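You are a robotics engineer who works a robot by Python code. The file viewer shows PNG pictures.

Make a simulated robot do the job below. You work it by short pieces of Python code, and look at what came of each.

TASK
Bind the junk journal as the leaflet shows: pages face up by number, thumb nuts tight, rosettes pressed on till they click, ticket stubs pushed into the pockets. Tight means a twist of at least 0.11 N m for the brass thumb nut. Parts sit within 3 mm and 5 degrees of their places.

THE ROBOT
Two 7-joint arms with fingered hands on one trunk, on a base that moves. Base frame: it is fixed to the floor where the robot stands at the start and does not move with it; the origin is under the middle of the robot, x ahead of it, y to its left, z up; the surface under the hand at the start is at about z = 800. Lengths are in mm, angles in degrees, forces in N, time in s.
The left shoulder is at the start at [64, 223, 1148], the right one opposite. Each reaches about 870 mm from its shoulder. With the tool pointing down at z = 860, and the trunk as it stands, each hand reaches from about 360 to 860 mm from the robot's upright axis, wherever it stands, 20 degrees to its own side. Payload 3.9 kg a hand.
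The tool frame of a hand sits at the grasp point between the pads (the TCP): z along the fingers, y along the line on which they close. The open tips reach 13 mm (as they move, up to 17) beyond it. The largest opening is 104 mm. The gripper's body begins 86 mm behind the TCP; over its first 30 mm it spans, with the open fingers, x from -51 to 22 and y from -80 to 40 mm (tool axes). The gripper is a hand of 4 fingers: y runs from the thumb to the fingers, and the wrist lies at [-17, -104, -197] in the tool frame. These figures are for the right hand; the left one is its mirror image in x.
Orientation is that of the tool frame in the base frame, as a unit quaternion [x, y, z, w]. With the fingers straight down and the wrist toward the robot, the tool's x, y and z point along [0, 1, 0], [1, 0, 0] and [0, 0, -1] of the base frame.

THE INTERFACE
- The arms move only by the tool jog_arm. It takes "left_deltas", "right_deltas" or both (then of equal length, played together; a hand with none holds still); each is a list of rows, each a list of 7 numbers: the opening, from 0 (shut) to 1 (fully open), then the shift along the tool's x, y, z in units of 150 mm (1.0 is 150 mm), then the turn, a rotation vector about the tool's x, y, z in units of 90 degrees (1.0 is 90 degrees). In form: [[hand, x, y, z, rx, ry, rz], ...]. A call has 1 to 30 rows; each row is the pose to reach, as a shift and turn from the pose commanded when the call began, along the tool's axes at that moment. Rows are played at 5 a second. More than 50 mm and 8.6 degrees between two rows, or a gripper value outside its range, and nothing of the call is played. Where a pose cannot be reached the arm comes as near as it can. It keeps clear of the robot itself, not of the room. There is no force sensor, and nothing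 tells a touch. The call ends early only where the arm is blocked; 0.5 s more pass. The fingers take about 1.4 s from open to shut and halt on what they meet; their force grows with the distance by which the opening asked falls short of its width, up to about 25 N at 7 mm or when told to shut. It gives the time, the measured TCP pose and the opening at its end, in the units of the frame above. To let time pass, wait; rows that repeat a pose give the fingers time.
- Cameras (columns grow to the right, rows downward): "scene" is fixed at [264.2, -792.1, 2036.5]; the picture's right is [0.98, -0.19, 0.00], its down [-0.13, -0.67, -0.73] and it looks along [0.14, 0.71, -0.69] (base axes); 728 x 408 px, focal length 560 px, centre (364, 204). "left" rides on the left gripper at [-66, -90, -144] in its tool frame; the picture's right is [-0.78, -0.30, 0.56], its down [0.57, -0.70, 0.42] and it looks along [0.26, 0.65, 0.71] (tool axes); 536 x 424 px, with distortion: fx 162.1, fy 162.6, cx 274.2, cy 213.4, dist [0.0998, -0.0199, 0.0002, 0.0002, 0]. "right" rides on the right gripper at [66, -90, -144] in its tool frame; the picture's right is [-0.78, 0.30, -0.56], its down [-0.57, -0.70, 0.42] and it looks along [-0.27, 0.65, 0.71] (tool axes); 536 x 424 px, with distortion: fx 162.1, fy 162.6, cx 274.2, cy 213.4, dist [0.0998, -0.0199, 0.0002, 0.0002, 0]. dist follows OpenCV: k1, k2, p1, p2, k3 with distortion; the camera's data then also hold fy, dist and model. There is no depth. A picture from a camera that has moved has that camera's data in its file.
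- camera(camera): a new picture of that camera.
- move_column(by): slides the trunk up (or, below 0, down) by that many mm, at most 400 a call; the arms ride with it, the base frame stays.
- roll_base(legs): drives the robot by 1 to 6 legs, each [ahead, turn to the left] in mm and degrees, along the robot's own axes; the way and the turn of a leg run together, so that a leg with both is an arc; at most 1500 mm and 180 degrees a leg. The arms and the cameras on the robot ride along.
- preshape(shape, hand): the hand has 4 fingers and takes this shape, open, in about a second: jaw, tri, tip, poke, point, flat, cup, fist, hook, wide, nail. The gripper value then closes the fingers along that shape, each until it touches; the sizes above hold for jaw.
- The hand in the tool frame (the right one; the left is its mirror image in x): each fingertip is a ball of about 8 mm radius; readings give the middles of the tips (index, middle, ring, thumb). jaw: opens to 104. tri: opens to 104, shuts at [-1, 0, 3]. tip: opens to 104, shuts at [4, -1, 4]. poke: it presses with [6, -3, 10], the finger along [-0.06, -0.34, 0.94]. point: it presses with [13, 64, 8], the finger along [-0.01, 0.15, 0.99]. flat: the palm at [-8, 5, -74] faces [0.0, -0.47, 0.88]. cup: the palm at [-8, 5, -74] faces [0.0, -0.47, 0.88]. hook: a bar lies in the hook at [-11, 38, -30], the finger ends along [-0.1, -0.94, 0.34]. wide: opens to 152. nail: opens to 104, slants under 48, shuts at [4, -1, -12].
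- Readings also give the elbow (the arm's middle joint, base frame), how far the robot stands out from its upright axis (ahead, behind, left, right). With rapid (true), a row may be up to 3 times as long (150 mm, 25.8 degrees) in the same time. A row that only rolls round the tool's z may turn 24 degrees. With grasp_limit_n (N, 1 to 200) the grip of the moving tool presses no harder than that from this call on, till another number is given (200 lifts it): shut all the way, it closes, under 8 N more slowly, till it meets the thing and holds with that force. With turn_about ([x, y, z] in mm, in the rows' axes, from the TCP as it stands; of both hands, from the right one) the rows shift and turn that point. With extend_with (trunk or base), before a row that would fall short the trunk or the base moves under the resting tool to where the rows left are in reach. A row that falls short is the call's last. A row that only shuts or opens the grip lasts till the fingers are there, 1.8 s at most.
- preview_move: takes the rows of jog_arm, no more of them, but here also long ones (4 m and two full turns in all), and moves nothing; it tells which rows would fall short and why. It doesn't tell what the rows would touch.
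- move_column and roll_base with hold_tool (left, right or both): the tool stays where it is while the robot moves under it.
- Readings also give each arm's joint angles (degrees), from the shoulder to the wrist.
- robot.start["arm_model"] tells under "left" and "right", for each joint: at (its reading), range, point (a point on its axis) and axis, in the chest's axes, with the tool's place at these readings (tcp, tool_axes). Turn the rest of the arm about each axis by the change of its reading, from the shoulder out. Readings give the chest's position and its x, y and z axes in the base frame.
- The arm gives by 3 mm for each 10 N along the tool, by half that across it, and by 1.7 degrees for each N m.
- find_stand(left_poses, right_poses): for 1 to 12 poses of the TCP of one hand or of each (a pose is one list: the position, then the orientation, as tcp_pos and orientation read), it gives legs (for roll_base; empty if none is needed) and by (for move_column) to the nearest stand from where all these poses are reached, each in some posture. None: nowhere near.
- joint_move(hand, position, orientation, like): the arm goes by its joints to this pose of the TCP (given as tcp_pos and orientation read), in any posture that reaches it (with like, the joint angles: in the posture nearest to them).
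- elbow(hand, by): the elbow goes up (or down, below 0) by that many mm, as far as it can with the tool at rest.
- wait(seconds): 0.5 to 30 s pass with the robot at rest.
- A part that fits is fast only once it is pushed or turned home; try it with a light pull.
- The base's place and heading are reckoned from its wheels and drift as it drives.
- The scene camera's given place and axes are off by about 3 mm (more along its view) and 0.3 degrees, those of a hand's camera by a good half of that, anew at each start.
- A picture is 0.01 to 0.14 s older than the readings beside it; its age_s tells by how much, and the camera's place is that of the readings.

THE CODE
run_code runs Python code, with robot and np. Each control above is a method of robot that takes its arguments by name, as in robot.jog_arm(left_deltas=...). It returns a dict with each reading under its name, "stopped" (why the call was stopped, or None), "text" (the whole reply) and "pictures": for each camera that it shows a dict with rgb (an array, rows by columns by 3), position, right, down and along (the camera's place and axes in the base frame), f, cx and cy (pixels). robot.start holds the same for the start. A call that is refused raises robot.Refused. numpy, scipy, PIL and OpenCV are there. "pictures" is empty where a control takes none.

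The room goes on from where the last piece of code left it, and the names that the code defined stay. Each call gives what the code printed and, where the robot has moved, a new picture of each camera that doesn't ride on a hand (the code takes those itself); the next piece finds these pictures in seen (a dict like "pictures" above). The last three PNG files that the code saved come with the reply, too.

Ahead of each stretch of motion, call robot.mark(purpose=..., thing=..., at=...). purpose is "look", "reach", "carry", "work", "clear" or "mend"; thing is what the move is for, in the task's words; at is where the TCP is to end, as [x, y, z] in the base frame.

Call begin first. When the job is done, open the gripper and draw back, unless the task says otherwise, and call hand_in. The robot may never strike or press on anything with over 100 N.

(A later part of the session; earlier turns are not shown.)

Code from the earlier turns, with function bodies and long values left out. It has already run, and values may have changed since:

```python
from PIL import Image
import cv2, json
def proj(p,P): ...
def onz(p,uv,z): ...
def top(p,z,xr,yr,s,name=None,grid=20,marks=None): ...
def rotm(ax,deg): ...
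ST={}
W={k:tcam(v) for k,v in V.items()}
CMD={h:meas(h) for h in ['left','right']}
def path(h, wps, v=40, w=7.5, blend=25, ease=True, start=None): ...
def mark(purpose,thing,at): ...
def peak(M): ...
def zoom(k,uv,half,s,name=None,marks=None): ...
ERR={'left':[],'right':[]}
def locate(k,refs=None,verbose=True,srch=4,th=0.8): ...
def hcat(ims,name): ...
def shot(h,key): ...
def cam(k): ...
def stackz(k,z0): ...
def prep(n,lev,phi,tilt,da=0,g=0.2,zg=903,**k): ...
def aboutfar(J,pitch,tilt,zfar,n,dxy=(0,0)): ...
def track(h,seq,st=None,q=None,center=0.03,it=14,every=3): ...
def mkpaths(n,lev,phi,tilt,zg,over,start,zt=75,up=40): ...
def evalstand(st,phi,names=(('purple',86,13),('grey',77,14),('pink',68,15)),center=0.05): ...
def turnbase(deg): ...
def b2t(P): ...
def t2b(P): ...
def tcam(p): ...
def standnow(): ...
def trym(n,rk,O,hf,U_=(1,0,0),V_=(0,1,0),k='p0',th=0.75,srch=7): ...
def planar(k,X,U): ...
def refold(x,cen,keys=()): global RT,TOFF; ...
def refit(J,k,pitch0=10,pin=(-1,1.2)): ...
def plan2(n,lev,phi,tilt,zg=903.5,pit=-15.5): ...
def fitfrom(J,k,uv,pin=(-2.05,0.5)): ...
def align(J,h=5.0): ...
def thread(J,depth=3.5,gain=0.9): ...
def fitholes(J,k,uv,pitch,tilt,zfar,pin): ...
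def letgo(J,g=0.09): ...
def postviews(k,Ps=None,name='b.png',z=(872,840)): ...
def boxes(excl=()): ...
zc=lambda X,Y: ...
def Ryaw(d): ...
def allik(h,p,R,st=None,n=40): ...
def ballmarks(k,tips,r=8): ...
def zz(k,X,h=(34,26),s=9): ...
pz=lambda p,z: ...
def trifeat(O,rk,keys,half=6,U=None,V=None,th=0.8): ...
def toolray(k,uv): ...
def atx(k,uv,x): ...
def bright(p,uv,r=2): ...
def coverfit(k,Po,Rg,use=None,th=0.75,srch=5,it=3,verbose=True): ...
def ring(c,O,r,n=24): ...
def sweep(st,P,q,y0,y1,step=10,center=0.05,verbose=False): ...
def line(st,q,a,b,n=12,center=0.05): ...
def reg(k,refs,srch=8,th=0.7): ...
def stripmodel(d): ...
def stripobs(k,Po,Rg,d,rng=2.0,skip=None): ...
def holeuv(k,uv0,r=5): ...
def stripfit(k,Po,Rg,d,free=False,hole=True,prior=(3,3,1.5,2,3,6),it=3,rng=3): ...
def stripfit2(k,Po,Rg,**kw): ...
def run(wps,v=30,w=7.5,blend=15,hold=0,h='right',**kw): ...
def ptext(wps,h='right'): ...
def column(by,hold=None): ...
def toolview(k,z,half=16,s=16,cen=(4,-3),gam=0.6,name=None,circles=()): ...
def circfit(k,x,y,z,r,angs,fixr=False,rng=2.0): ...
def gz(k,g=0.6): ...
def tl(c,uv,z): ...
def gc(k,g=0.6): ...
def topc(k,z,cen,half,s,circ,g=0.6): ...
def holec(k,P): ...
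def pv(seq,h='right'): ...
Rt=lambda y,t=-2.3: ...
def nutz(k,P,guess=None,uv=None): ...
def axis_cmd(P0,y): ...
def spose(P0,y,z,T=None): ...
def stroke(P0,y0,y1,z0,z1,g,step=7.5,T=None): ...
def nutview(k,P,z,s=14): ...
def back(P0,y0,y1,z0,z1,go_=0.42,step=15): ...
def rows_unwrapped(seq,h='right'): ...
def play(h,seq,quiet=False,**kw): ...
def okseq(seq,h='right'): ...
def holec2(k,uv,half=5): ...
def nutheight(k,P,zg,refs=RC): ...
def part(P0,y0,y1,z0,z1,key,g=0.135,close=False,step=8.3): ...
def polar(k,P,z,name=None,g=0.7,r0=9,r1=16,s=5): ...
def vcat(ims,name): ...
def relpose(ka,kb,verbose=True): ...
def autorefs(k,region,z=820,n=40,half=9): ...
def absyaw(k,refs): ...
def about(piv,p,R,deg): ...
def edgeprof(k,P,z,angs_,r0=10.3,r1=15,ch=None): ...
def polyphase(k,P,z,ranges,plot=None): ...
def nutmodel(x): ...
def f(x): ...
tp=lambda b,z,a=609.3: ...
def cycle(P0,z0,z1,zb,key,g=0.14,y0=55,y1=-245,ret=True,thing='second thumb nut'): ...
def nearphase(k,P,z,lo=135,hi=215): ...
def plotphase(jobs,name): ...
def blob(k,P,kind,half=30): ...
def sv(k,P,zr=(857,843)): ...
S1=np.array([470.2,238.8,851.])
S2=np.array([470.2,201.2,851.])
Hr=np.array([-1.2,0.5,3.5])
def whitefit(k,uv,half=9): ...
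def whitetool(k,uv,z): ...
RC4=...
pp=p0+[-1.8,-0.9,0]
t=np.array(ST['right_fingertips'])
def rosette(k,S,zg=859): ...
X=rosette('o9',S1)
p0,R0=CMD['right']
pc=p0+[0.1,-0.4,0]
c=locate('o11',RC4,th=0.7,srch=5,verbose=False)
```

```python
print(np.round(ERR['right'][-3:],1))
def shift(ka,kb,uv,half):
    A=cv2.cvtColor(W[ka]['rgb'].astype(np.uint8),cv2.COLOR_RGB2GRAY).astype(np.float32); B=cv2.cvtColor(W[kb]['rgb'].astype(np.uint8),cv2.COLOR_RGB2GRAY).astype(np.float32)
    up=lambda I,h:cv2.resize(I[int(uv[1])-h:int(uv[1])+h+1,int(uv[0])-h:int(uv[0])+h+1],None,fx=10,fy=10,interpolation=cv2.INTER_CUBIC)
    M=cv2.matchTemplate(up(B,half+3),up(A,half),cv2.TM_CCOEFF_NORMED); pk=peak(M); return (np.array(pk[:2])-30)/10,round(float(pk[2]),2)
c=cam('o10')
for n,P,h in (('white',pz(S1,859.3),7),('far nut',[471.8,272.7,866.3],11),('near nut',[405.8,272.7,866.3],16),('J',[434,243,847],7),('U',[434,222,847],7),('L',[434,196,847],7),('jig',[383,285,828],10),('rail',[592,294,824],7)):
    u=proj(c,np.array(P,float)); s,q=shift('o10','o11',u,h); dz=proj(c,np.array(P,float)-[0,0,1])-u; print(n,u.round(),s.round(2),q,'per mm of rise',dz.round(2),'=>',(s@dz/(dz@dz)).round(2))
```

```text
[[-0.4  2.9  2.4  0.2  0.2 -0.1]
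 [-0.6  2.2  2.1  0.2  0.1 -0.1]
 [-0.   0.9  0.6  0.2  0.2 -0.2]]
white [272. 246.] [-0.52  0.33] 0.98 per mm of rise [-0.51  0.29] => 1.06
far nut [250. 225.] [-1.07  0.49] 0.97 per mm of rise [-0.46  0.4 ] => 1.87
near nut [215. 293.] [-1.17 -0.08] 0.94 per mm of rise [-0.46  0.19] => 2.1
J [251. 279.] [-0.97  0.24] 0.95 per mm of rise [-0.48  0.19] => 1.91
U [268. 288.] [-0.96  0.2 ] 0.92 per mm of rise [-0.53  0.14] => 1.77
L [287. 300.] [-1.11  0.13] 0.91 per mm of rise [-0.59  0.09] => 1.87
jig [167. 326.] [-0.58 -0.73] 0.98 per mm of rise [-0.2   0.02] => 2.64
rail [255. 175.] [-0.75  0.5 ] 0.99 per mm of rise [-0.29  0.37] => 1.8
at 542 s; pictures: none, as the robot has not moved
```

```python
play('right',[(pz(pc,z),R0,0.225) for z in (862.5,863.5)])
shot('right','o12'); print(ST['right_fingertips']); c=locate('o12',RC4,th=0.7,srch=5,verbose=False); print(c['tcp'],c['tcp']-CMD['right'][0]); rosette('o12',S1,860)
def rise(ka,kb,S):
    c=cam(ka)
    for n,P,h in (('white',pz(S,859.3),7),('far nut',[471.8,272.7,866.3],11),('J',[434,243,847],7),('U',[434,222,847],7),('L',[434,196,847],7),('rail',[592,294,824],7)):
        u=proj(c,np.array(P,float)); s,q=shift(ka,kb,u,h); dz=proj(c,np.array(P,float)-[0,0,1])-u; print(n,q,(s@dz/(dz@dz)).round(2),end=' | ')
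    print()
rise('o11','o12',S1)
hcat([zoom(gz(k,0.8),(267,248),(20,20),12) for k in ('o11','o12')],'b.png')
```

```text
right tcp [470.96 239.47 865.1 ] meas-cmd [-0.19  0.77  1.6 ] rot [ 0.17  0.2  -0.18] gap 23.6 q [ 119.   46. -103.  124. -107.   76.  -60.] chest z 1070.0 t 542.5
[[7.9, 18.8, 4.0], [-10.7, 19.3, 3.3], [-30.5, -6.9, -55.8], [-0.1, -18.7, 2.9]]
[469.88 240.41 864.42] [-1.27  1.71  0.92]
o12 hole [269.7  248.27] on axis at [470.03 238.56 859.6 ] miss [-0.17 -0.24] tool [-1.86 -0.03  4.82]
   axes [12.33 13.24] 8
white 0.93 3.25 | far nut 0.97 2.52 | J 0.91 3.57 | U 0.87 3.66 | L 0.91 3.31 | rail 0.99 2.59 |
at 543 s; pictures: scene, b.png
```

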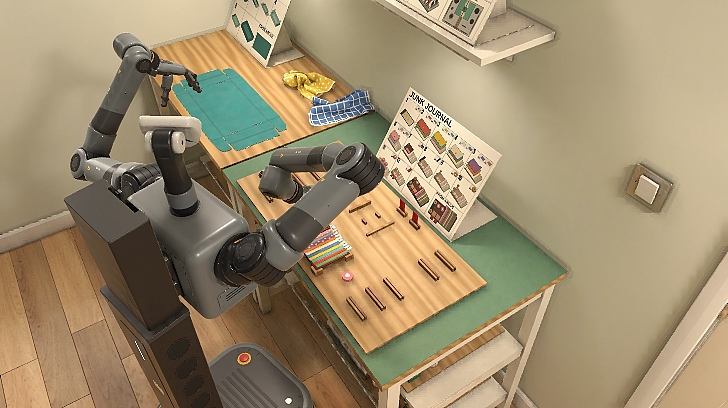

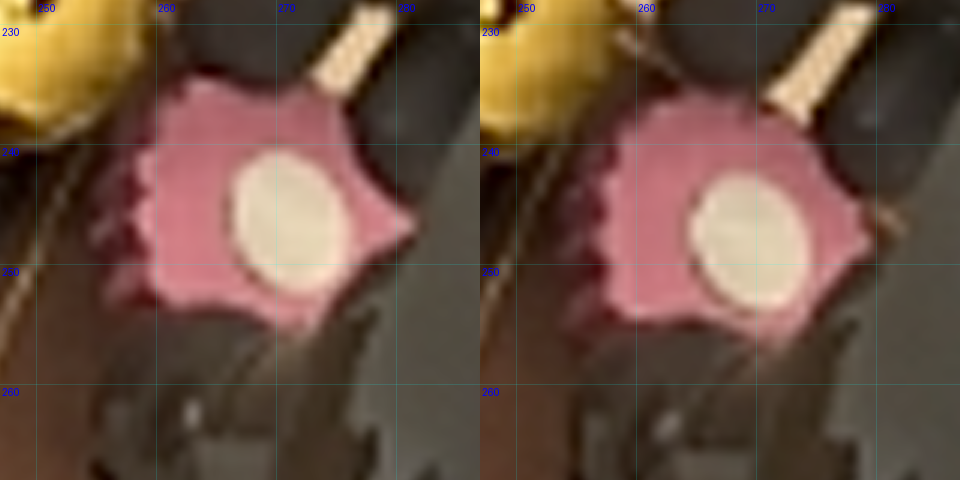

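```python
p0,R0=CMD['right']
idx=np.array([7.3,3.5,3.6]); offc=np.array([-0.8,1.3,1.5])
pp=np.array([470.2,238.8,0])-R0@idx-offc
mark('work','rosette',pz(pp,862))
play('right',[(pz(p0,867),R0,0.28),(pz(0.5*(p0+pp),874),R0,0.2),(pz(pp,875),R0,0.05),(pz(pp,875),R0,0.0)],quiet=True)
t=np.array(ST['right_fingertips']); print(t,ST['right_finger_gap'])
pp=np.array([470.2,238.8,0])-R0@(0.5*(t[0]+idx))-offc
play('right',[(pz(pp,z),R0,0.0) for z in (871,868,865.5,863,861,861)])
shot('right','o13'); t=np.array(ST['right_fingertips']); print(t); c=locate('o13',RC4,th=0.7,srch=5,verbose=False); print(c['tcp'],c['tcp']-CMD['right'][0],'index',c['tcp']+c['R']@t[0])
hcat([topc(k,857.3,S1[:2],22,11,[(S1[0],S1[1],15.3)],0.8) for k in ('o9','o13')],'a.png')
```

```text
[[  6.6   4.1   4.1]
 [-10.9   2.2   2.2]
 [-30.5  -6.9 -55.8]
 [  0.1  -5.1   2.2]] 0.0
right tcp [465.58 231.62 871.  ] meas-cmd [-1.46  1.07 10.  ] rot [ 0.62 -0.46 -0.27] gap 0.0 q [ 119.   48. -103.  126. -108.   76.  -60.] chest z 1070.4 t 545.9
[[  6.6   4.1   4.1]
 [-11.1   1.1   1.5]
 [-30.6  -5.  -64.2]
 [ -1.2  -3.7   1.5]]
[465.66 232.24 870.31] [-1.39  1.69  9.31] index [469.94 238.89 866.48]
at 546 s; pictures: scene, a.png
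```

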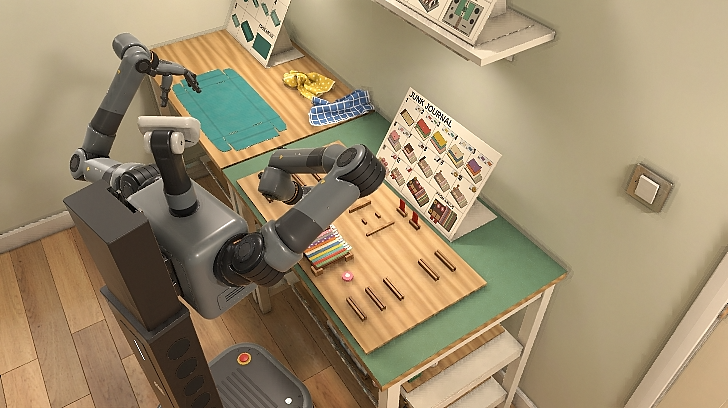

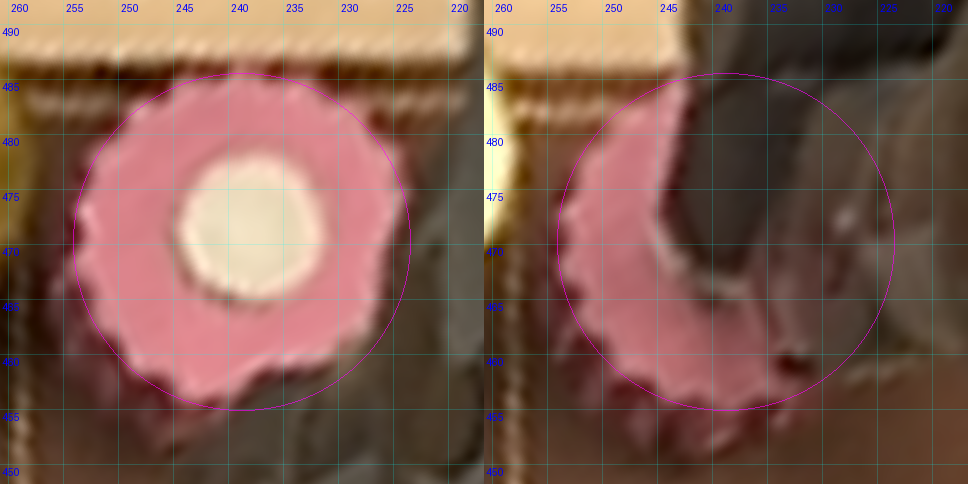

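```python
print(onz(cam('o5'),whitefit('o5',proj(cam('o5'),[449,20,823.3]),6)[0],823.3), onz(cam('wb1'),whitefit('wb1',proj(cam('wb1'),[449,19,823.3]),12)[0],823.3))
Ro2=np.array([448.8,20.0,820.0])
p0,R0=CMD['right']
for y in (0,-20,-40,-60,-80):
    pn=Ro2-Rt(y)@Hr
    seq=path('right',[(pz(p0,884),R0,0.1),(pz(pn,880),Rt(y),0.38),(pz(pn,823),Rt(y),0.38)],30,7.5,16)
    print(y,okseq(seq),track('right',seq,every=0))
top(gc('o5',0.8),825,(360,540),(-80,120),5,'a.png',10,marks=[Ro2[:2]])
```

```text
[448.39  17.54 823.3 ] [449.46  17.53 823.3 ]
right hand would fall short: row 6, 7, 8, 9, 10, 11 (row 6: joint 3, 4 at its end (1 is at the shoulder); short by 20.0 mm and 0.0 degrees; the last pose is in reach with the trunk moved by 100.0 mm; with extend_with the robot looks for a place from which the rows are in reach)
right fingertips at the last pose, as now bent (base frame): [[407.0, 197.0, 820.0], [411.0, 179.0, 822.0], [411.0, 158.0, 887.0], [404.0, 187.0, 821.0]]
0 False (np.float64(0.0), np.float64(215.40546364422102), array([ 113.05,  115.72, -126.61,  144.  , -137.06,   67.03,  -91.18]))
right hand would fall short: row 7, 8, 9, 10, 11 (row 7: joint 3, 4 at its end (1 is at the shoulder); short by 23.0 mm and 2.0 degrees; the last pose is in reach with the trunk moved by 100.0 mm; with extend_with the robot looks for a place from which the rows are in reach)
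right fingertips at the last pose, as now bent (base frame): [[410.0, 197.0, 820.0], [408.0, 178.0, 822.0], [400.0, 159.0, 887.0], [404.0, 188.0, 821.0]]
-20 False (np.float64(0.0), np.float64(124.88124332232903), array([ 121.22,   84.39, -128.9 ,  144.  , -126.11,   78.96,  -52.63]))
-40 True (np.float64(0.0), np.float64(24.776431155392125), array([ 110.44,   74.73, -116.17,  144.  , -114.1 ,   90.2 ,  -35.37]))
-60 True (np.float64(5.9974386323618205), np.float64(4.599911199883544e-13), array([ 110.  ,   68.11, -115.99,  136.28, -101.42,   93.45,  -20.79]))
-80 True (np.float64(13.285866029738997), np.float64(4.280429716622537e-13), array([ 109.28,   65.1 , -116.92,  128.54,  -89.81,   94.53,   -9.08]))
at 546 s; pictures: scene, a.png
```

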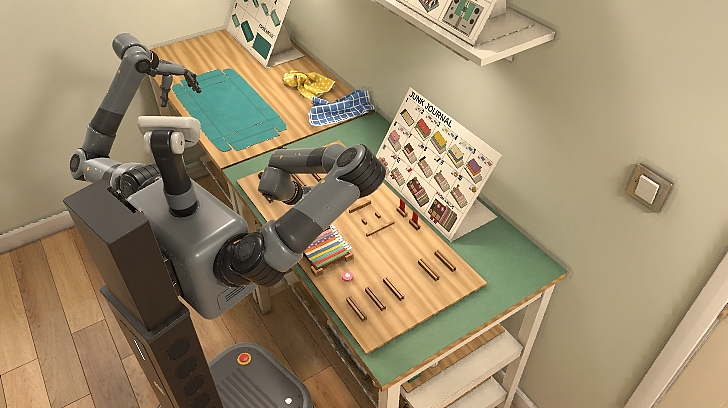

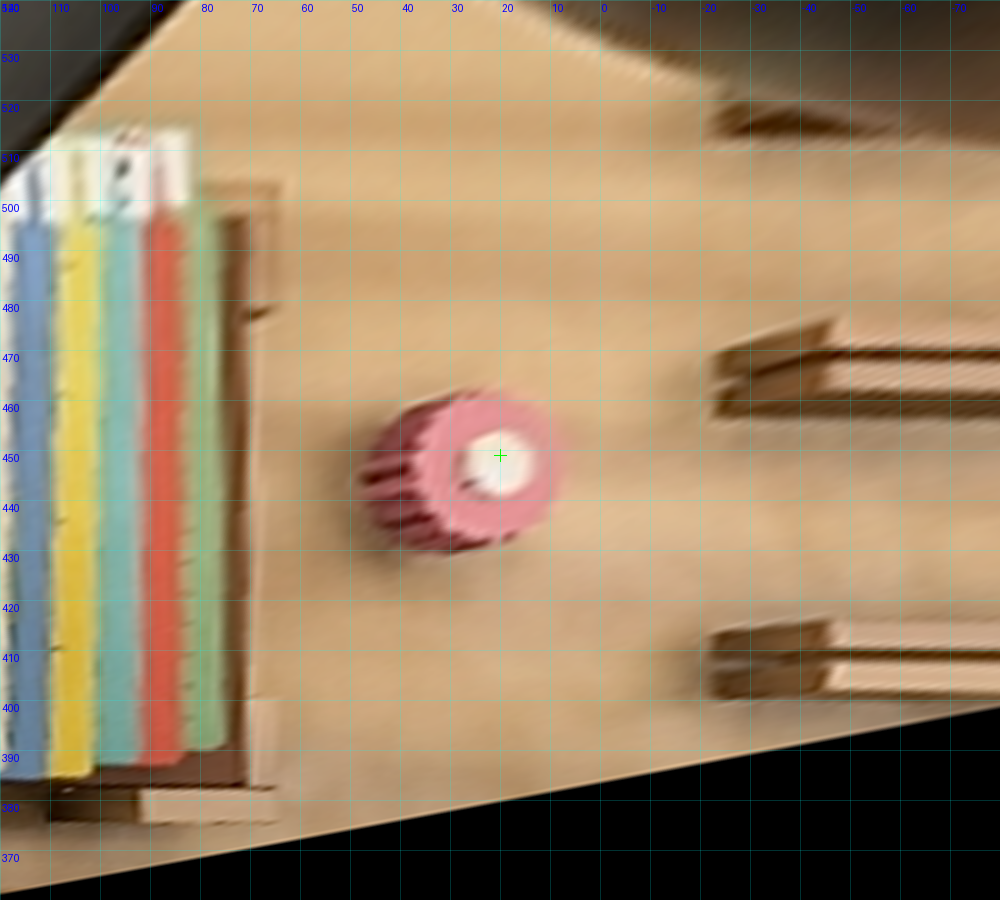

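```python
Ro2=np.array([449.4,17.6,820.0]); Ry=Rt(-70)
pn=Ro2-Ry@Hr-np.array([-0.8,1.0,0])
mark('reach','second rosette',pz(pn,823))
p0,R0=CMD['right']
run([(pz(p0,884),R0,0.0),(np.array([455,110,884.]),Rt(-50),0.38),(pz(pn,876),Ry,0.38),(pz(pn,842),Ry,0.38)],v=30,blend=16,hold=1)
shot('right','u1'); print(ST['right_fingertips']); c=cam('u1'); print(c['tcp'])
ce=whitefit('u1',proj(c,pz(Ro2,823.3)))[0]; X=onz(c,ce,823.3); print(X,'tool',(c['R']@rotm([1,0,0],2.3)).T@(X-c['tcp']))
Image.fromarray(W['u1']['rgb'].astype(np.uint8)).resize((1072,848),Image.BICUBIC).save('a.png')
```

```text
right tcp [450.17  18.75 842.7 ] meas-cmd [-0.94  1.14  0.7 ] rot [ 0.09  0.25 -0.1 ] gap 39.6 q [ 114.   69. -118.  134.  -93.   94.  -17.] chest z 1069.9 t 549.2
[[9.8, 27.0, 4.1], [-10.4, 27.3, 3.9], [-29.7, -7.1, -53.5], [0.4, -28.7, 2.7]]
[449.17  18.47 842.32]
[449.17  17.59 823.3 ] tool [-0.22  0.89 19.02]
at 549 s; pictures: scene, a.png
```

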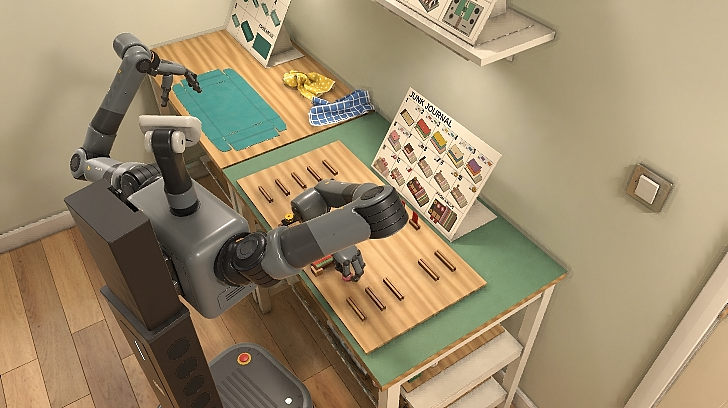

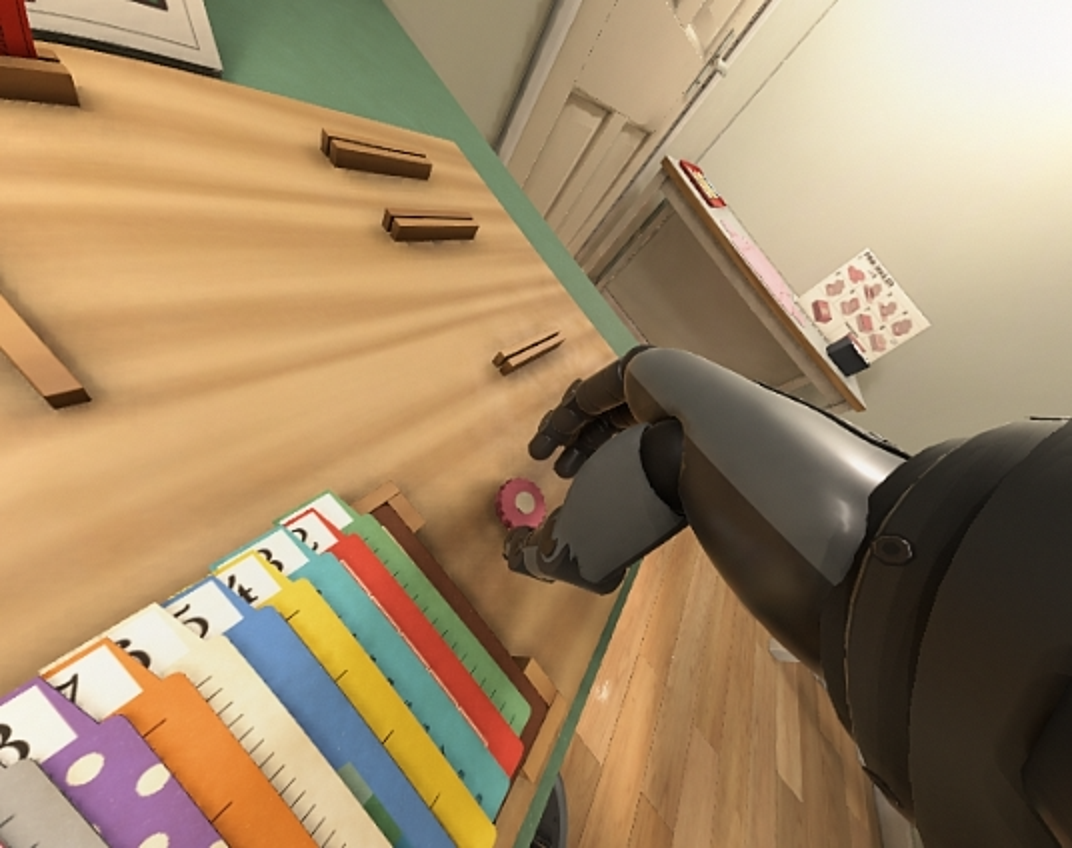

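```python
p0,R0=CMD['right']; pn=p0+R0@np.array([0.8,0.2,0])
play('right',[(pz(pn,z),R0,0.38) for z in (835,828,824.5,823.0,823.0)]+[(pz(pn,823.0),R0,0.235)])
shot('right','u2'); print(ST['right_fingertips']); whitetool('u2',(271.3,246),0.5)
mark('carry','second rosette',pz(S2,861))
play('right',[(pz(pn,z),R0,0.235) for z in (827,833,839)])
shot('right','u3'); print(ST['right_fingertips']); whitetool('u3',(270.5,247),1.5)
hcat([zoom(gz(k,0.7),(269,247),(20,20),12) for k in ('u2','u3')],'b.png')
```

```text
right tcp [450.77  19.7  824.  ] meas-cmd [-1.16  2.    1.  ] rot [0.32 0.37 0.04] gap 25.1 q [ 112.   67. -118.  133.  -95.   93.  -15.] chest z 1069.9 t 551.6
[[8.4, 17.7, 5.0], [-10.7, 17.3, 2.7], [-29.8, -6.2, -59.3], [0.8, -22.3, 2.1]]
u2 px [270.78 247.36] level-tool xy [-0.77 -0.78] axes [12.4  12.79] 48
right tcp [449.11  19.08 839.6 ] meas-cmd [-2.82  1.38  0.6 ] rot [0.32 0.37 0.04] gap 20.5 q [ 115.   68. -118.  134.  -93.   94.  -17.] chest z 1069.3 t 552.7
[[8.4, 17.7, 5.0], [-11.1, 17.0, 4.3], [-29.7, -7.0, -58.5], [-0.2, -21.8, 3.0]]
u3 px [270.23 247.58] level-tool xy [-0.71 -0.75] axes [12.22 13.04] 78
at 553 s; pictures: scene, b.png
```

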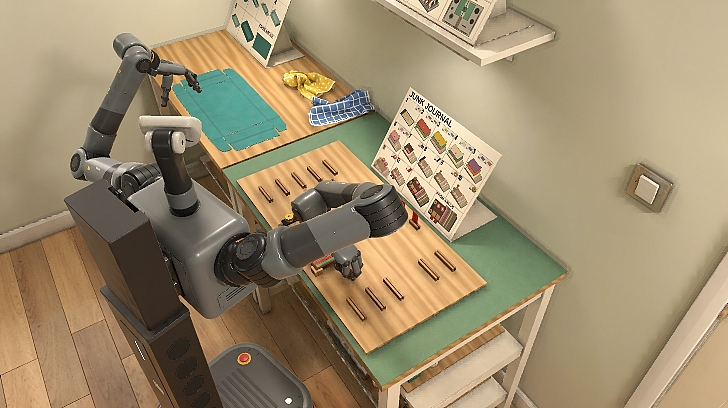

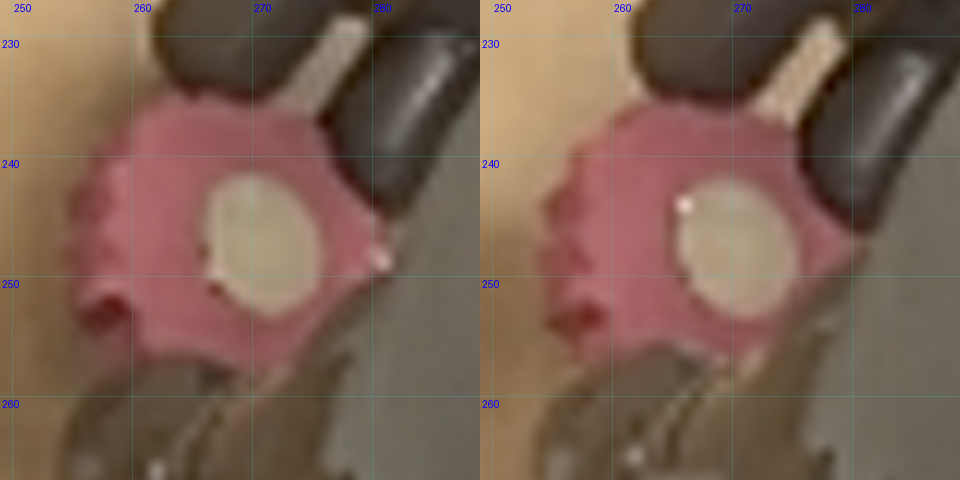

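```python
pt=np.array([471.9,201.1,872.0]); p0,R0=CMD['right']
run([(pz(p0,862)+[2,12,0],R0,0.235),(np.array([462,120,874.]),Rt(-35),0.235),(pz(pt,876)+[0,-10,0],Rt(0),0.235),(pt,Rt(0),0.235)],v=28,blend=14,hold=1)
shot('right','u4'); print(ST['right_fingertips']); c=locate('u4',RC4,th=0.7,srch=5); print(c['tcp'],c['tcp']-CMD['right'][0])
for z in (1.5,2.5):
    xy=whitetool('u4',(270.1,247.6),z); Rr=c['R']@rotm([1,0,0],2.3); print(c['tcp']+Rr@np.r_[xy,z])
hcat([zoom(gz(k,0.7),(267,248),(20,20),12) for k in ('u3','u4')],'b.png')
Image.fromarray(W['u4']['rgb'].astype(np.uint8)).resize((1072,848),Image.BICUBIC).save('a.png'); rosette('u4',S1)
```

```text
right tcp [470.88 202.1  872.9 ] meas-cmd [-1.02  1.    0.9 ] rot [-0.12  0.01 -0.03] gap 20.0 q [ 121.   54. -105.  131. -108.   75.  -62.] chest z 1068.5 t 555.7
[[8.4, 17.7, 5.0], [-11.2, 16.7, 4.6], [-29.8, -6.4, -56.6], [-0.2, -21.8, 3.0]]
locate [ 0.12 -0.51 -0.1  -0.01  0.01  0.16] {'J': (-0.06, 0.06), 'O': (-0.09, 0.01), 'U': (-0.02, -0.02), 'R': (-0.0, -0.03), 'L': (-0.08, -0.02), 'pk': (0.19, -0.06), 'pk2': (0.2, 0.05)}
[470.41 202.28 872.64] [-1.49  1.18  0.64]
u4 px [270.37 247.76] level-tool xy [-0.95 -0.84] axes [12.58 13.17] 86
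[469.57 201.33 871.15]
u4 px [270.37 247.76] level-tool xy [-1.42 -0.17] axes [12.67 13.26] 86
[470.24 200.86 870.15]
u4 hole [237.48 232.44] on axis at [470.23 238.91 859.34] miss [0.03 0.11] tool [36.65 -0.57 13.24]
   axes [12.5  12.69] 5
at 556 s; pictures: scene, b.png, a.png
```

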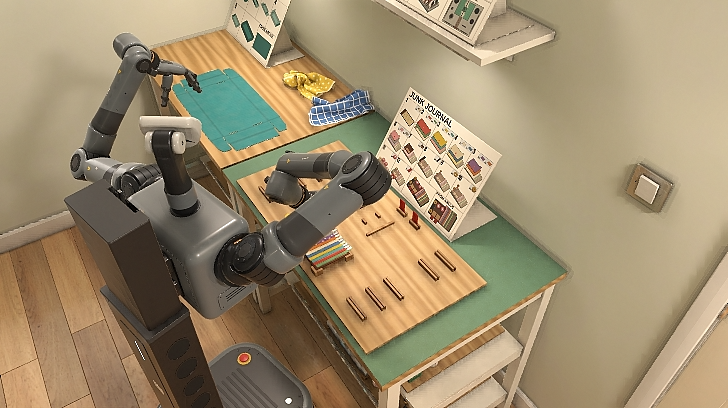

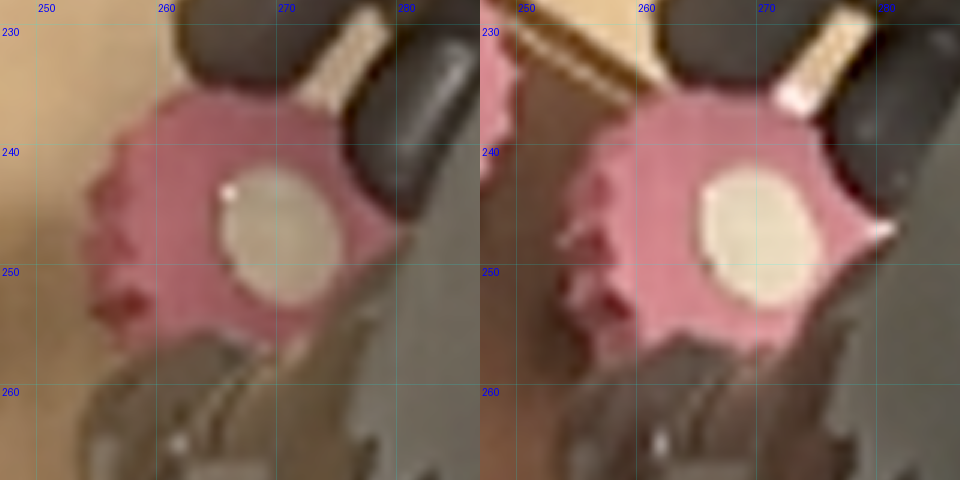

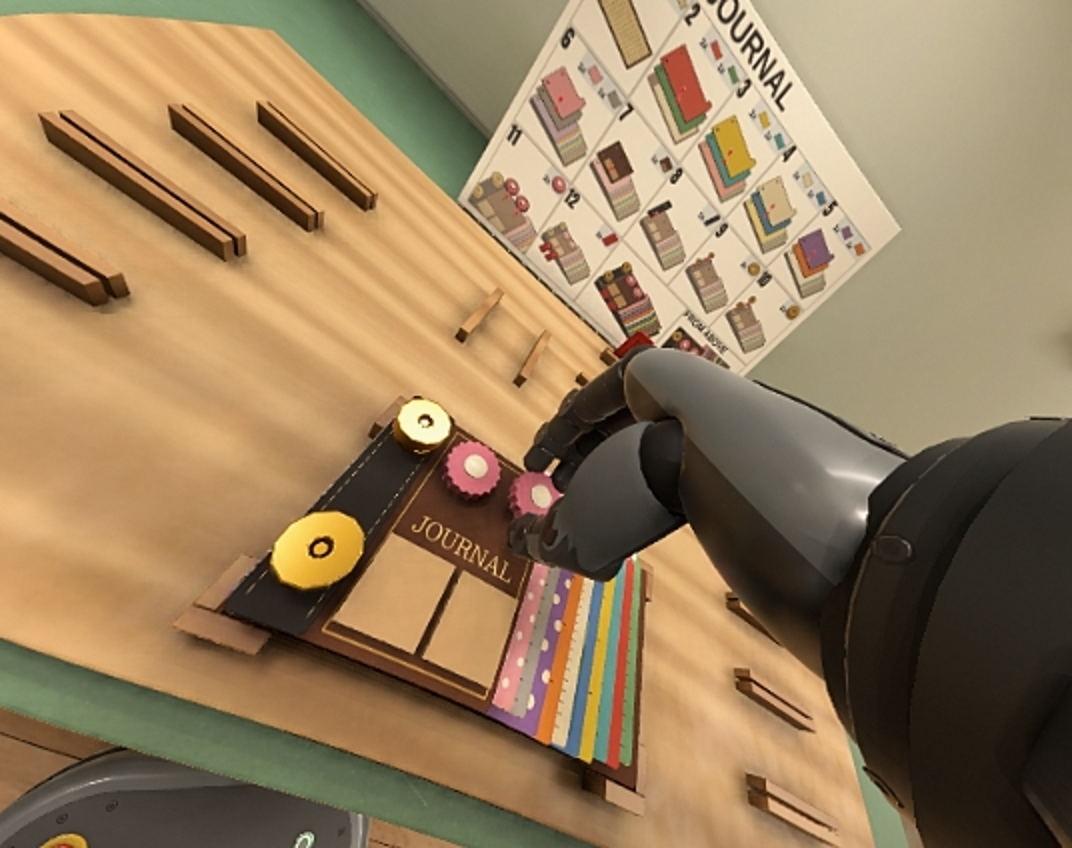

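```python
p0,R0=CMD['right']; pt=p0+[0.25,0.0,0]
play('right',[(pz(pt,z),R0,0.235) for z in (868.5,865.5,863.5,862,860.6,859.5)])
shot('right','u5'); print(ST['right_fingertips']); c=locate('u5',RC4,th=0.7,srch=5,verbose=False); print(c['tcp'],c['tcp']-CMD['right'][0])
rosette('u5',S2,860.5); rosette('u5',S1)
hcat([zoom(gz(k,0.8),(267,248),(20,20),12) for k in ('u4','u5')],'b.png')
```

```text
right tcp [470.09 203.08 861.4 ] meas-cmd [-2.06  1.98  1.9 ] rot [ 0.04 -0.02 -0.03] gap 20.0 q [ 119.   52. -106.  131. -110.   74.  -60.] chest z 1068.6 t 557.1
[[8.4, 17.7, 5.0], [-11.2, 16.7, 4.6], [-29.8, -6.4, -56.6], [-0.2, -21.8, 3.0]]
[470.51 202.56 860.61] [-1.64  1.46  1.11]
u5 hole [271.42 247.34] on axis at [470.11 201.07 860.02] miss [-0.09 -0.13] tool [-1.49 -0.43  0.58]
   axes [12.54 13.22] 5
u5 hole [242.71 228.31] on axis at [470.22 238.85 859.55] miss [0.02 0.05] tool [36.29 -0.22  1.06]
   axes [12.41 12.57] 127
at 557 s; pictures: scene, b.png
```

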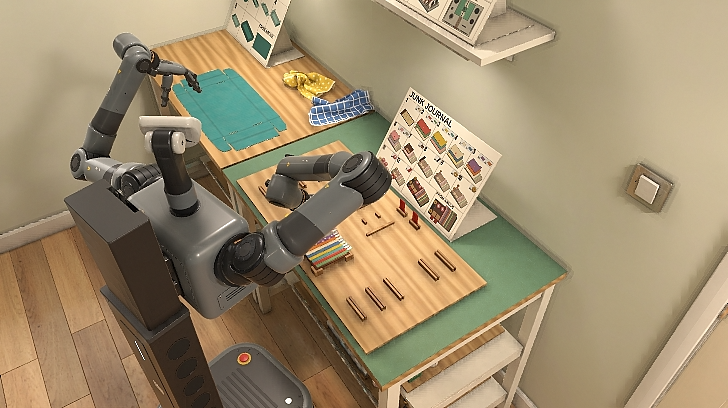

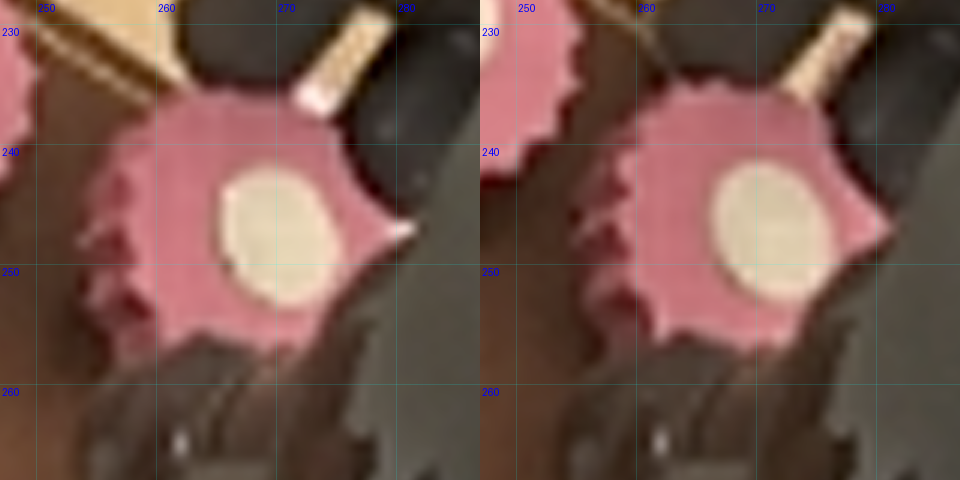

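```python
p0,R0=CMD['right']
idx=np.array([6.8,4.0,3.9]); offc=np.array([-1.4,1.5,1.2])
pp=np.array([470.1,201.1,0])-R0@idx-offc
mark('work','second rosette',pz(pp,861.5))
play('right',[(p0,R0,0.34),(pz(p0,866),R0,0.34),(pz(0.6*p0+0.4*pp,874),R0,0.25),(pz(pp,876),R0,0.05),(pz(pp,876),R0,0.0)],quiet=True)
t=np.array(ST['right_fingertips']); print(t,ST['right_finger_gap'])
shot('right','u6'); c=locate('u6',RC4,th=0.7,srch=5,verbose=False); ix=c['tcp']+c['R']@t[0]; print('index',ix)
zoom(gz('u6',0.8),(262,245),(24,24),14,'b.png',marks=ring(c,pz(S2,860.4),6.3,16)+ring(c,pz(S2,858.4),15.3,32))
assert ST['right_finger_gap']<1 and np.linalg.norm(ix[:2]-S2[:2])<3
play('right',[(pz(pp,z),R0,0.0) for z in (872,869,866,863.5,861.5,861.5)])
shot('right','u7'); t=np.array(ST['right_fingertips']); print(t); c=locate('u7',RC4,th=0.7,srch=5,verbose=False); print(c['tcp'],c['tcp']-CMD['right'][0],'index',c['tcp']+c['R']@t[0])
hcat([topc(k,857.3,S2[:2],22,11,[(S2[0],S2[1],15.3)],0.8) for k in ('u6','u7')],'a.png')
```

```text
[[  7.1   4.8   3.4]
 [-10.7   1.5   2. ]
 [-30.1  -6.4 -57.1]
 [ -0.3  -2.5   0.3]] 0.2
index [471.14 200.74 872.51]
right tcp [467.54 193.96 870.3 ] meas-cmd [0.2  1.16 8.8 ] rot [ 0.43 -0.59 -0.18] gap 0.2 q [ 120.   55. -105.  133. -110.   75.  -60.] chest z 1069.3 t 561.5
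[[  7.1   4.8   3.4]
 [-10.7   1.5   2. ]
 [-29.7  -4.8 -64.3]
 [ -0.3  -2.5   0.3]]
[466.61 193.94 869.86] [-0.74  1.14  8.36] index [471.58 201.06 866.75]
at 562 s; pictures: scene, b.png, a.png
```

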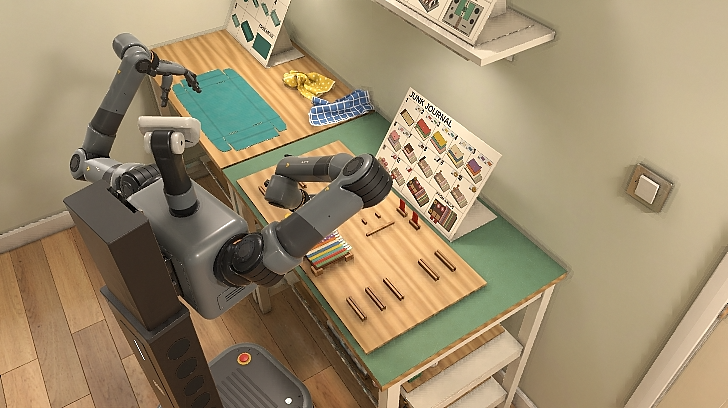

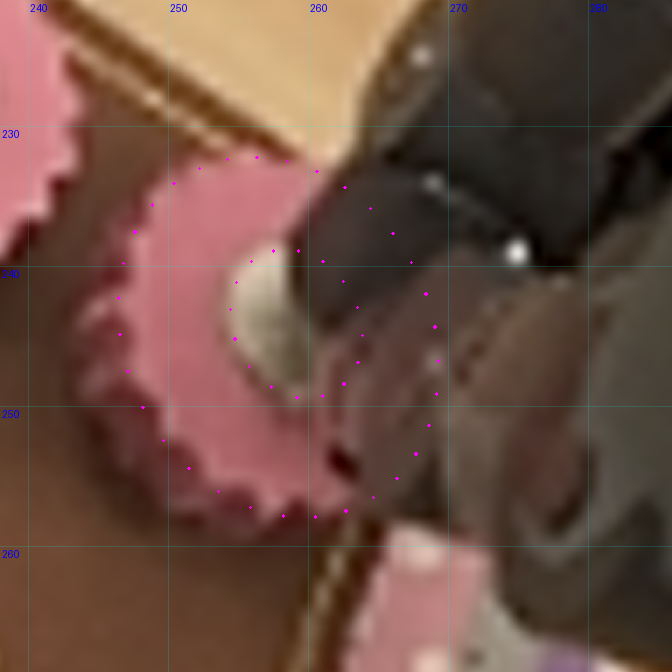

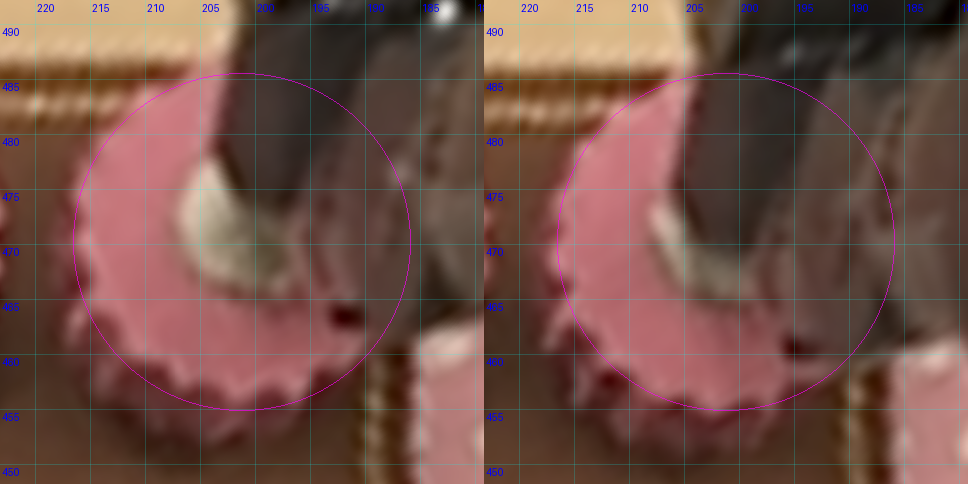

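```python
p0,R0=CMD['right']; pc=W['u5']['cmd'][0]+[-0.8,0.0,0]
mark('work','second rosette',pz(pc,863))
play('right',[(pz(p0,869),R0,0.0),(pz(p0,875),R0,0.1),(pz(0.5*(p0+pc),876),R0,0.36),(pz(pc,873),R0,0.36),(pz(pc,868),R0,0.36),(pz(pc,863),R0,0.36),(pz(pc,860),R0,0.36),(pz(pc,858.8),R0,0.36),(pz(pc,858.8),R0,0.23)],quiet=True)
shot('right','u8'); print(ST['right_fingertips']); c=locate('u8',RC4,th=0.7,srch=5,verbose=False); print(c['tcp'],c['tcp']-CMD['right'][0]); rosette('u8',S2)
play('right',[(pz(pc,z),R0,0.23) for z in (860.5,862.2,863.8)])
shot('right','u9'); print(ST['right_fingertips']); c=locate('u9',RC4,th=0.7,srch=5,verbose=False); print(c['tcp'],c['tcp']-CMD['right'][0]); rosette('u9',S2,860); rosette('u9',S1)
hcat([zoom(gz(k,0.8),(267,248),(20,20),12) for k in ('u8','u9')],'b.png')
```

```text
[[8.6, 19.0, 4.1], [-10.7, 19.8, 2.7], [-30.3, -6.5, -58.6], [-0.3, -20.3, 2.6]]
[469.58 202.14 859.29] [-1.77  1.04  0.49]
u8 hole [271.32 245.89] on axis at [470.41 201.5  859.04] miss [0.21 0.3 ] tool [-0.63  0.82  0.27]
   axes [12.51 13.05] 176
right tcp [470.44 203.15 864.4 ] meas-cmd [-0.91  2.05  0.6 ] rot [ 0.13  0.04 -0.02] gap 26.2 q [ 119.   53. -105.  131. -110.   75.  -61.] chest z 1069.4 t 565.4
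[[8.6, 19.0, 4.1], [-10.7, 19.8, 2.7], [-30.1, -5.2, -63.3], [0.3, -21.5, 1.8]]
[470.41 202.75 861.54] [-0.94  1.65 -2.26]
u9 hole [270.8  246.96] on axis at [470.55 201.71 860.07] miss [0.35 0.51] tool [-1.04  0.09  1.47]
   axes [12.47 13.3 ] 16
u9 hole [241.94 228.56] on axis at [470.36 239.35 859.21] miss [0.16 0.55] tool [36.6  -0.15  2.41]
   axes [12.53 12.71] 116
at 565 s; pictures: scene, b.png
```

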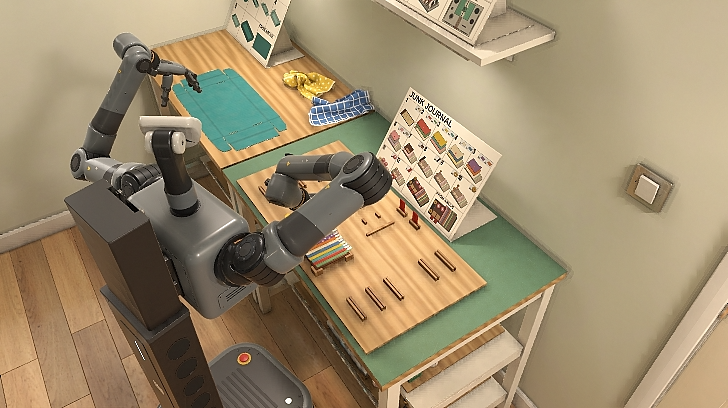

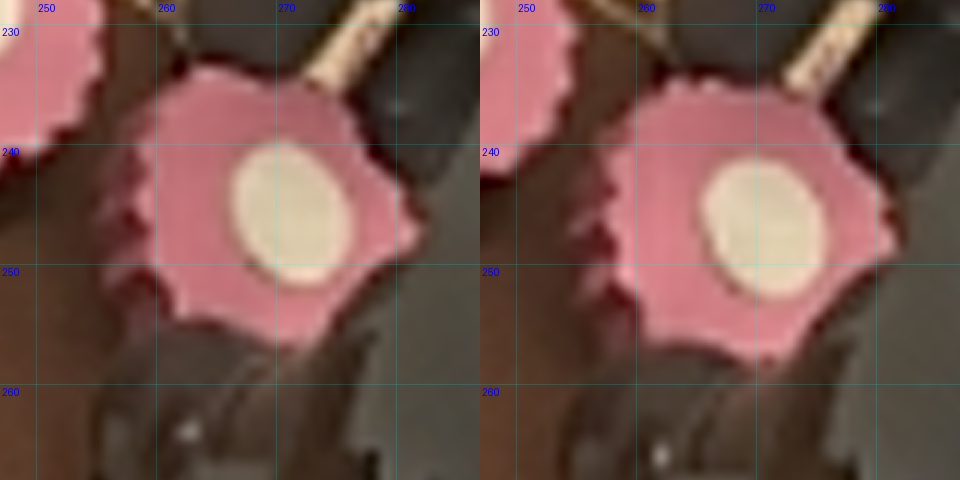

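```python
mark('clear','second rosette',pz(pc,890))
play('right',[(pz(pc,z),R0,0.23) for z in (861.5,859.5,858.4)]+[(pz(pc,858.4),R0,0.35)]+[(pz(pc,z),R0,0.35) for z in (864,875,884)],quiet=True)
shot('right','u10'); c=locate('u10',RC4,th=0.7,srch=5,verbose=False); print(c['tcp'],c['tcp']-CMD['right'][0]); rosette('u10',S1)
hcat([topc('u10',857.3,S[:2],22,11,[(S[0],S[1],15.3)],0.8) for S in (S1,S2)],'b.png')
try: rosette('u10',S2)
except Exception as e: print(e)
Image.fromarray(W['u10']['rgb'].astype(np.uint8)).resize((1072,848),Image.BICUBIC).save('a.png')
```

```text
[470.91 202.84 884.64] [-0.44  1.74  0.64]
u10 hole [233.71 237.25] on axis at [470.09 238.45 859.95] miss [-0.11 -0.35] tool [35.56 -1.69 24.73]
   axes [12.42 12.68] 1
u10 hole [259.85 254.15] on axis at [470.2 201.2 859.3] miss [-0. -0.] tool [-1.7  -1.73 25.29]
   axes [12.47 13.02] 142
at 568 s; pictures: scene, b.png, a.png
```

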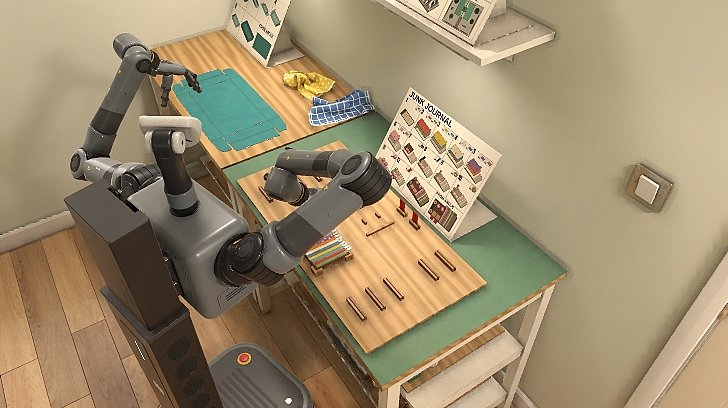

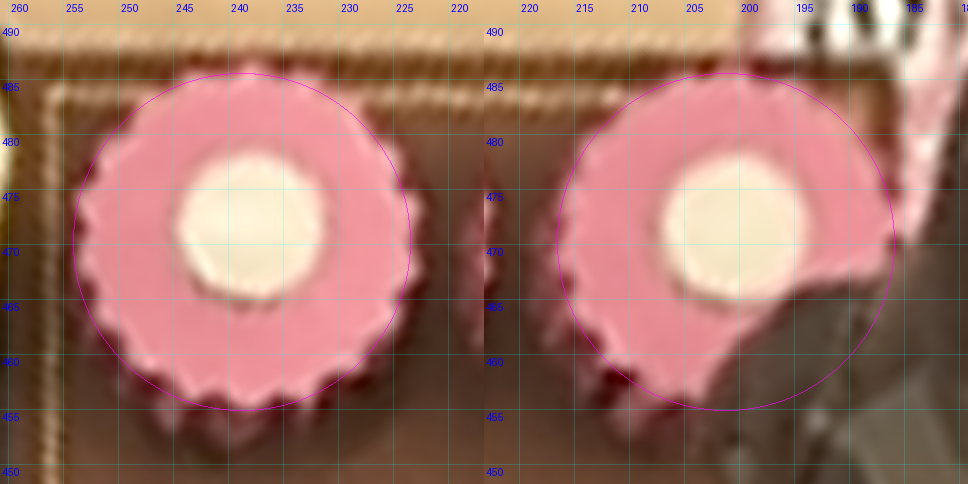

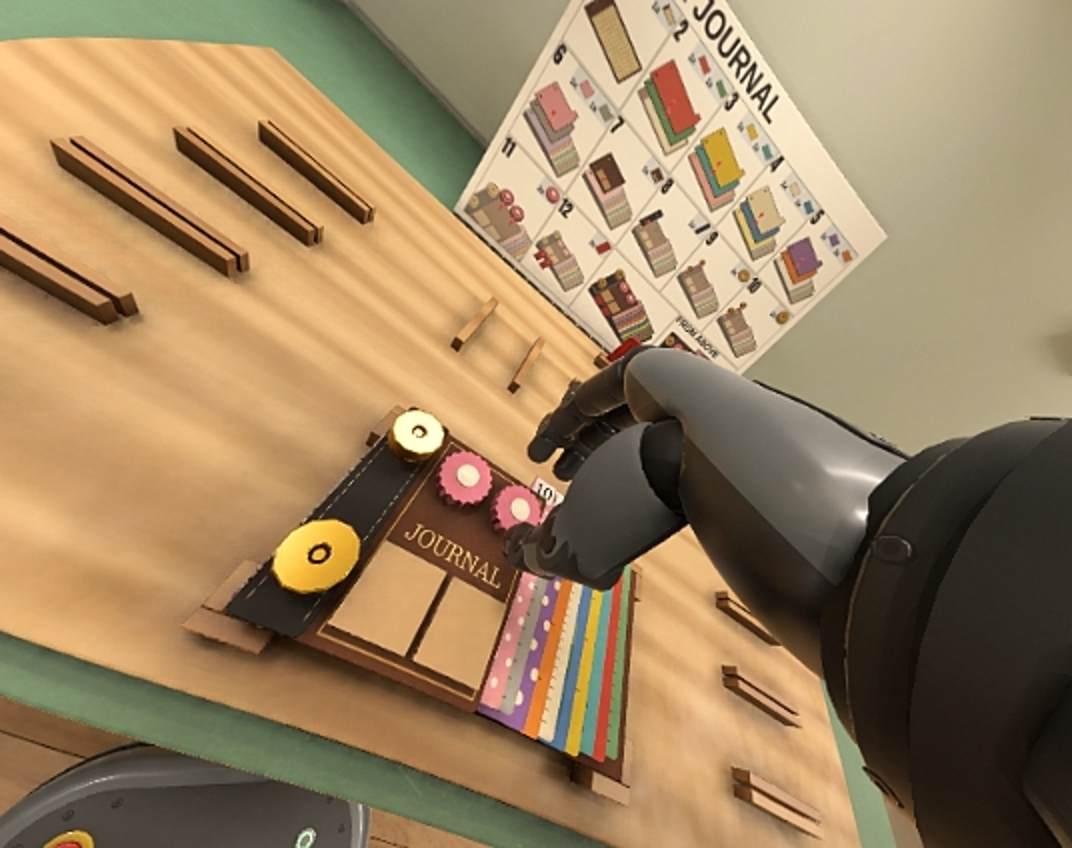

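```python
hcat([zoom(gz('n1',0.6),(350,345),(42,52),7),zoom(gz('wb7',0.7),(155,50),(45,40),7)],'a.png')
hcat([zoom(gz('n1',0.9),(385,345),(48,55),7),zoom(gz('r4',0.9),(190,160),(55,52),6)],'b.png')
L=[]
for k in W:
    if W[k].get('hand')!='right': continue
    c=cam(k)
    for n,P in (('t1',[727,142,845.]),('t2',[727,77,845.])):
        u=proj(c,P)
        if 15<u[0]<520 and 15<u[1]<410 and not(u[0]>250 and 165<u[1]<300) and not u[0]>410: L.append((round(np.linalg.norm(proj(c,np.array(P)+[0,10,0])-u),1),k,n,u.round().tolist(),c['position'].round().tolist()))
L.sort(key=lambda t:-t[0]); print(L[:14])
```

```text
[(np.float64(13.0), 'n2', 't2', [384.0, 366.0], [587.0, 236.0, 965.0]), (np.float64(13.0), 'n3', 't2', [384.0, 367.0], [588.0, 235.0, 965.0]), (np.float64(11.5), 'cv31', 't1', [63.0, 23.0], [498.0, 327.0, 1001.0]), (np.float64(11.5), 'n1', 't2', [357.0, 362.0], [595.0, 236.0, 992.0]), (np.float64(11.4), 'pink5', 't1', [325.0, 22.0], [618.0, 199.0, 1053.0]), (np.float64(11.2), 'cv29', 't1', [62.0, 30.0], [499.0, 329.0, 1012.0]), (np.float64(11.2), 'cv30', 't1', [66.0, 30.0], [497.0, 327.0, 1008.0]), (np.float64(10.9), 'grey5', 't1', [404.0, 58.0], [622.0, 198.0, 1060.0]), (np.float64(10.9), 'n2', 't1', [341.0, 301.0], [587.0, 236.0, 965.0]), (np.float64(10.9), 'n3', 't1', [341.0, 301.0], [588.0, 235.0, 965.0]), (np.float64(10.9), 'n4', 't2', [351.0, 358.0], [587.0, 235.0, 999.0]), (np.float64(10.3), 'st6', 't1', [41.0, 17.0], [509.0, 351.0, 1011.0]), (np.float64(10.1), 'cv32', 't1', [70.0, 67.0], [495.0, 333.0, 1036.0]), (np.float64(9.8), 'n1', 't1', [321.0, 302.0], [595.0, 236.0, 992.0])]
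at 568 s; pictures: a.png, b.png
```

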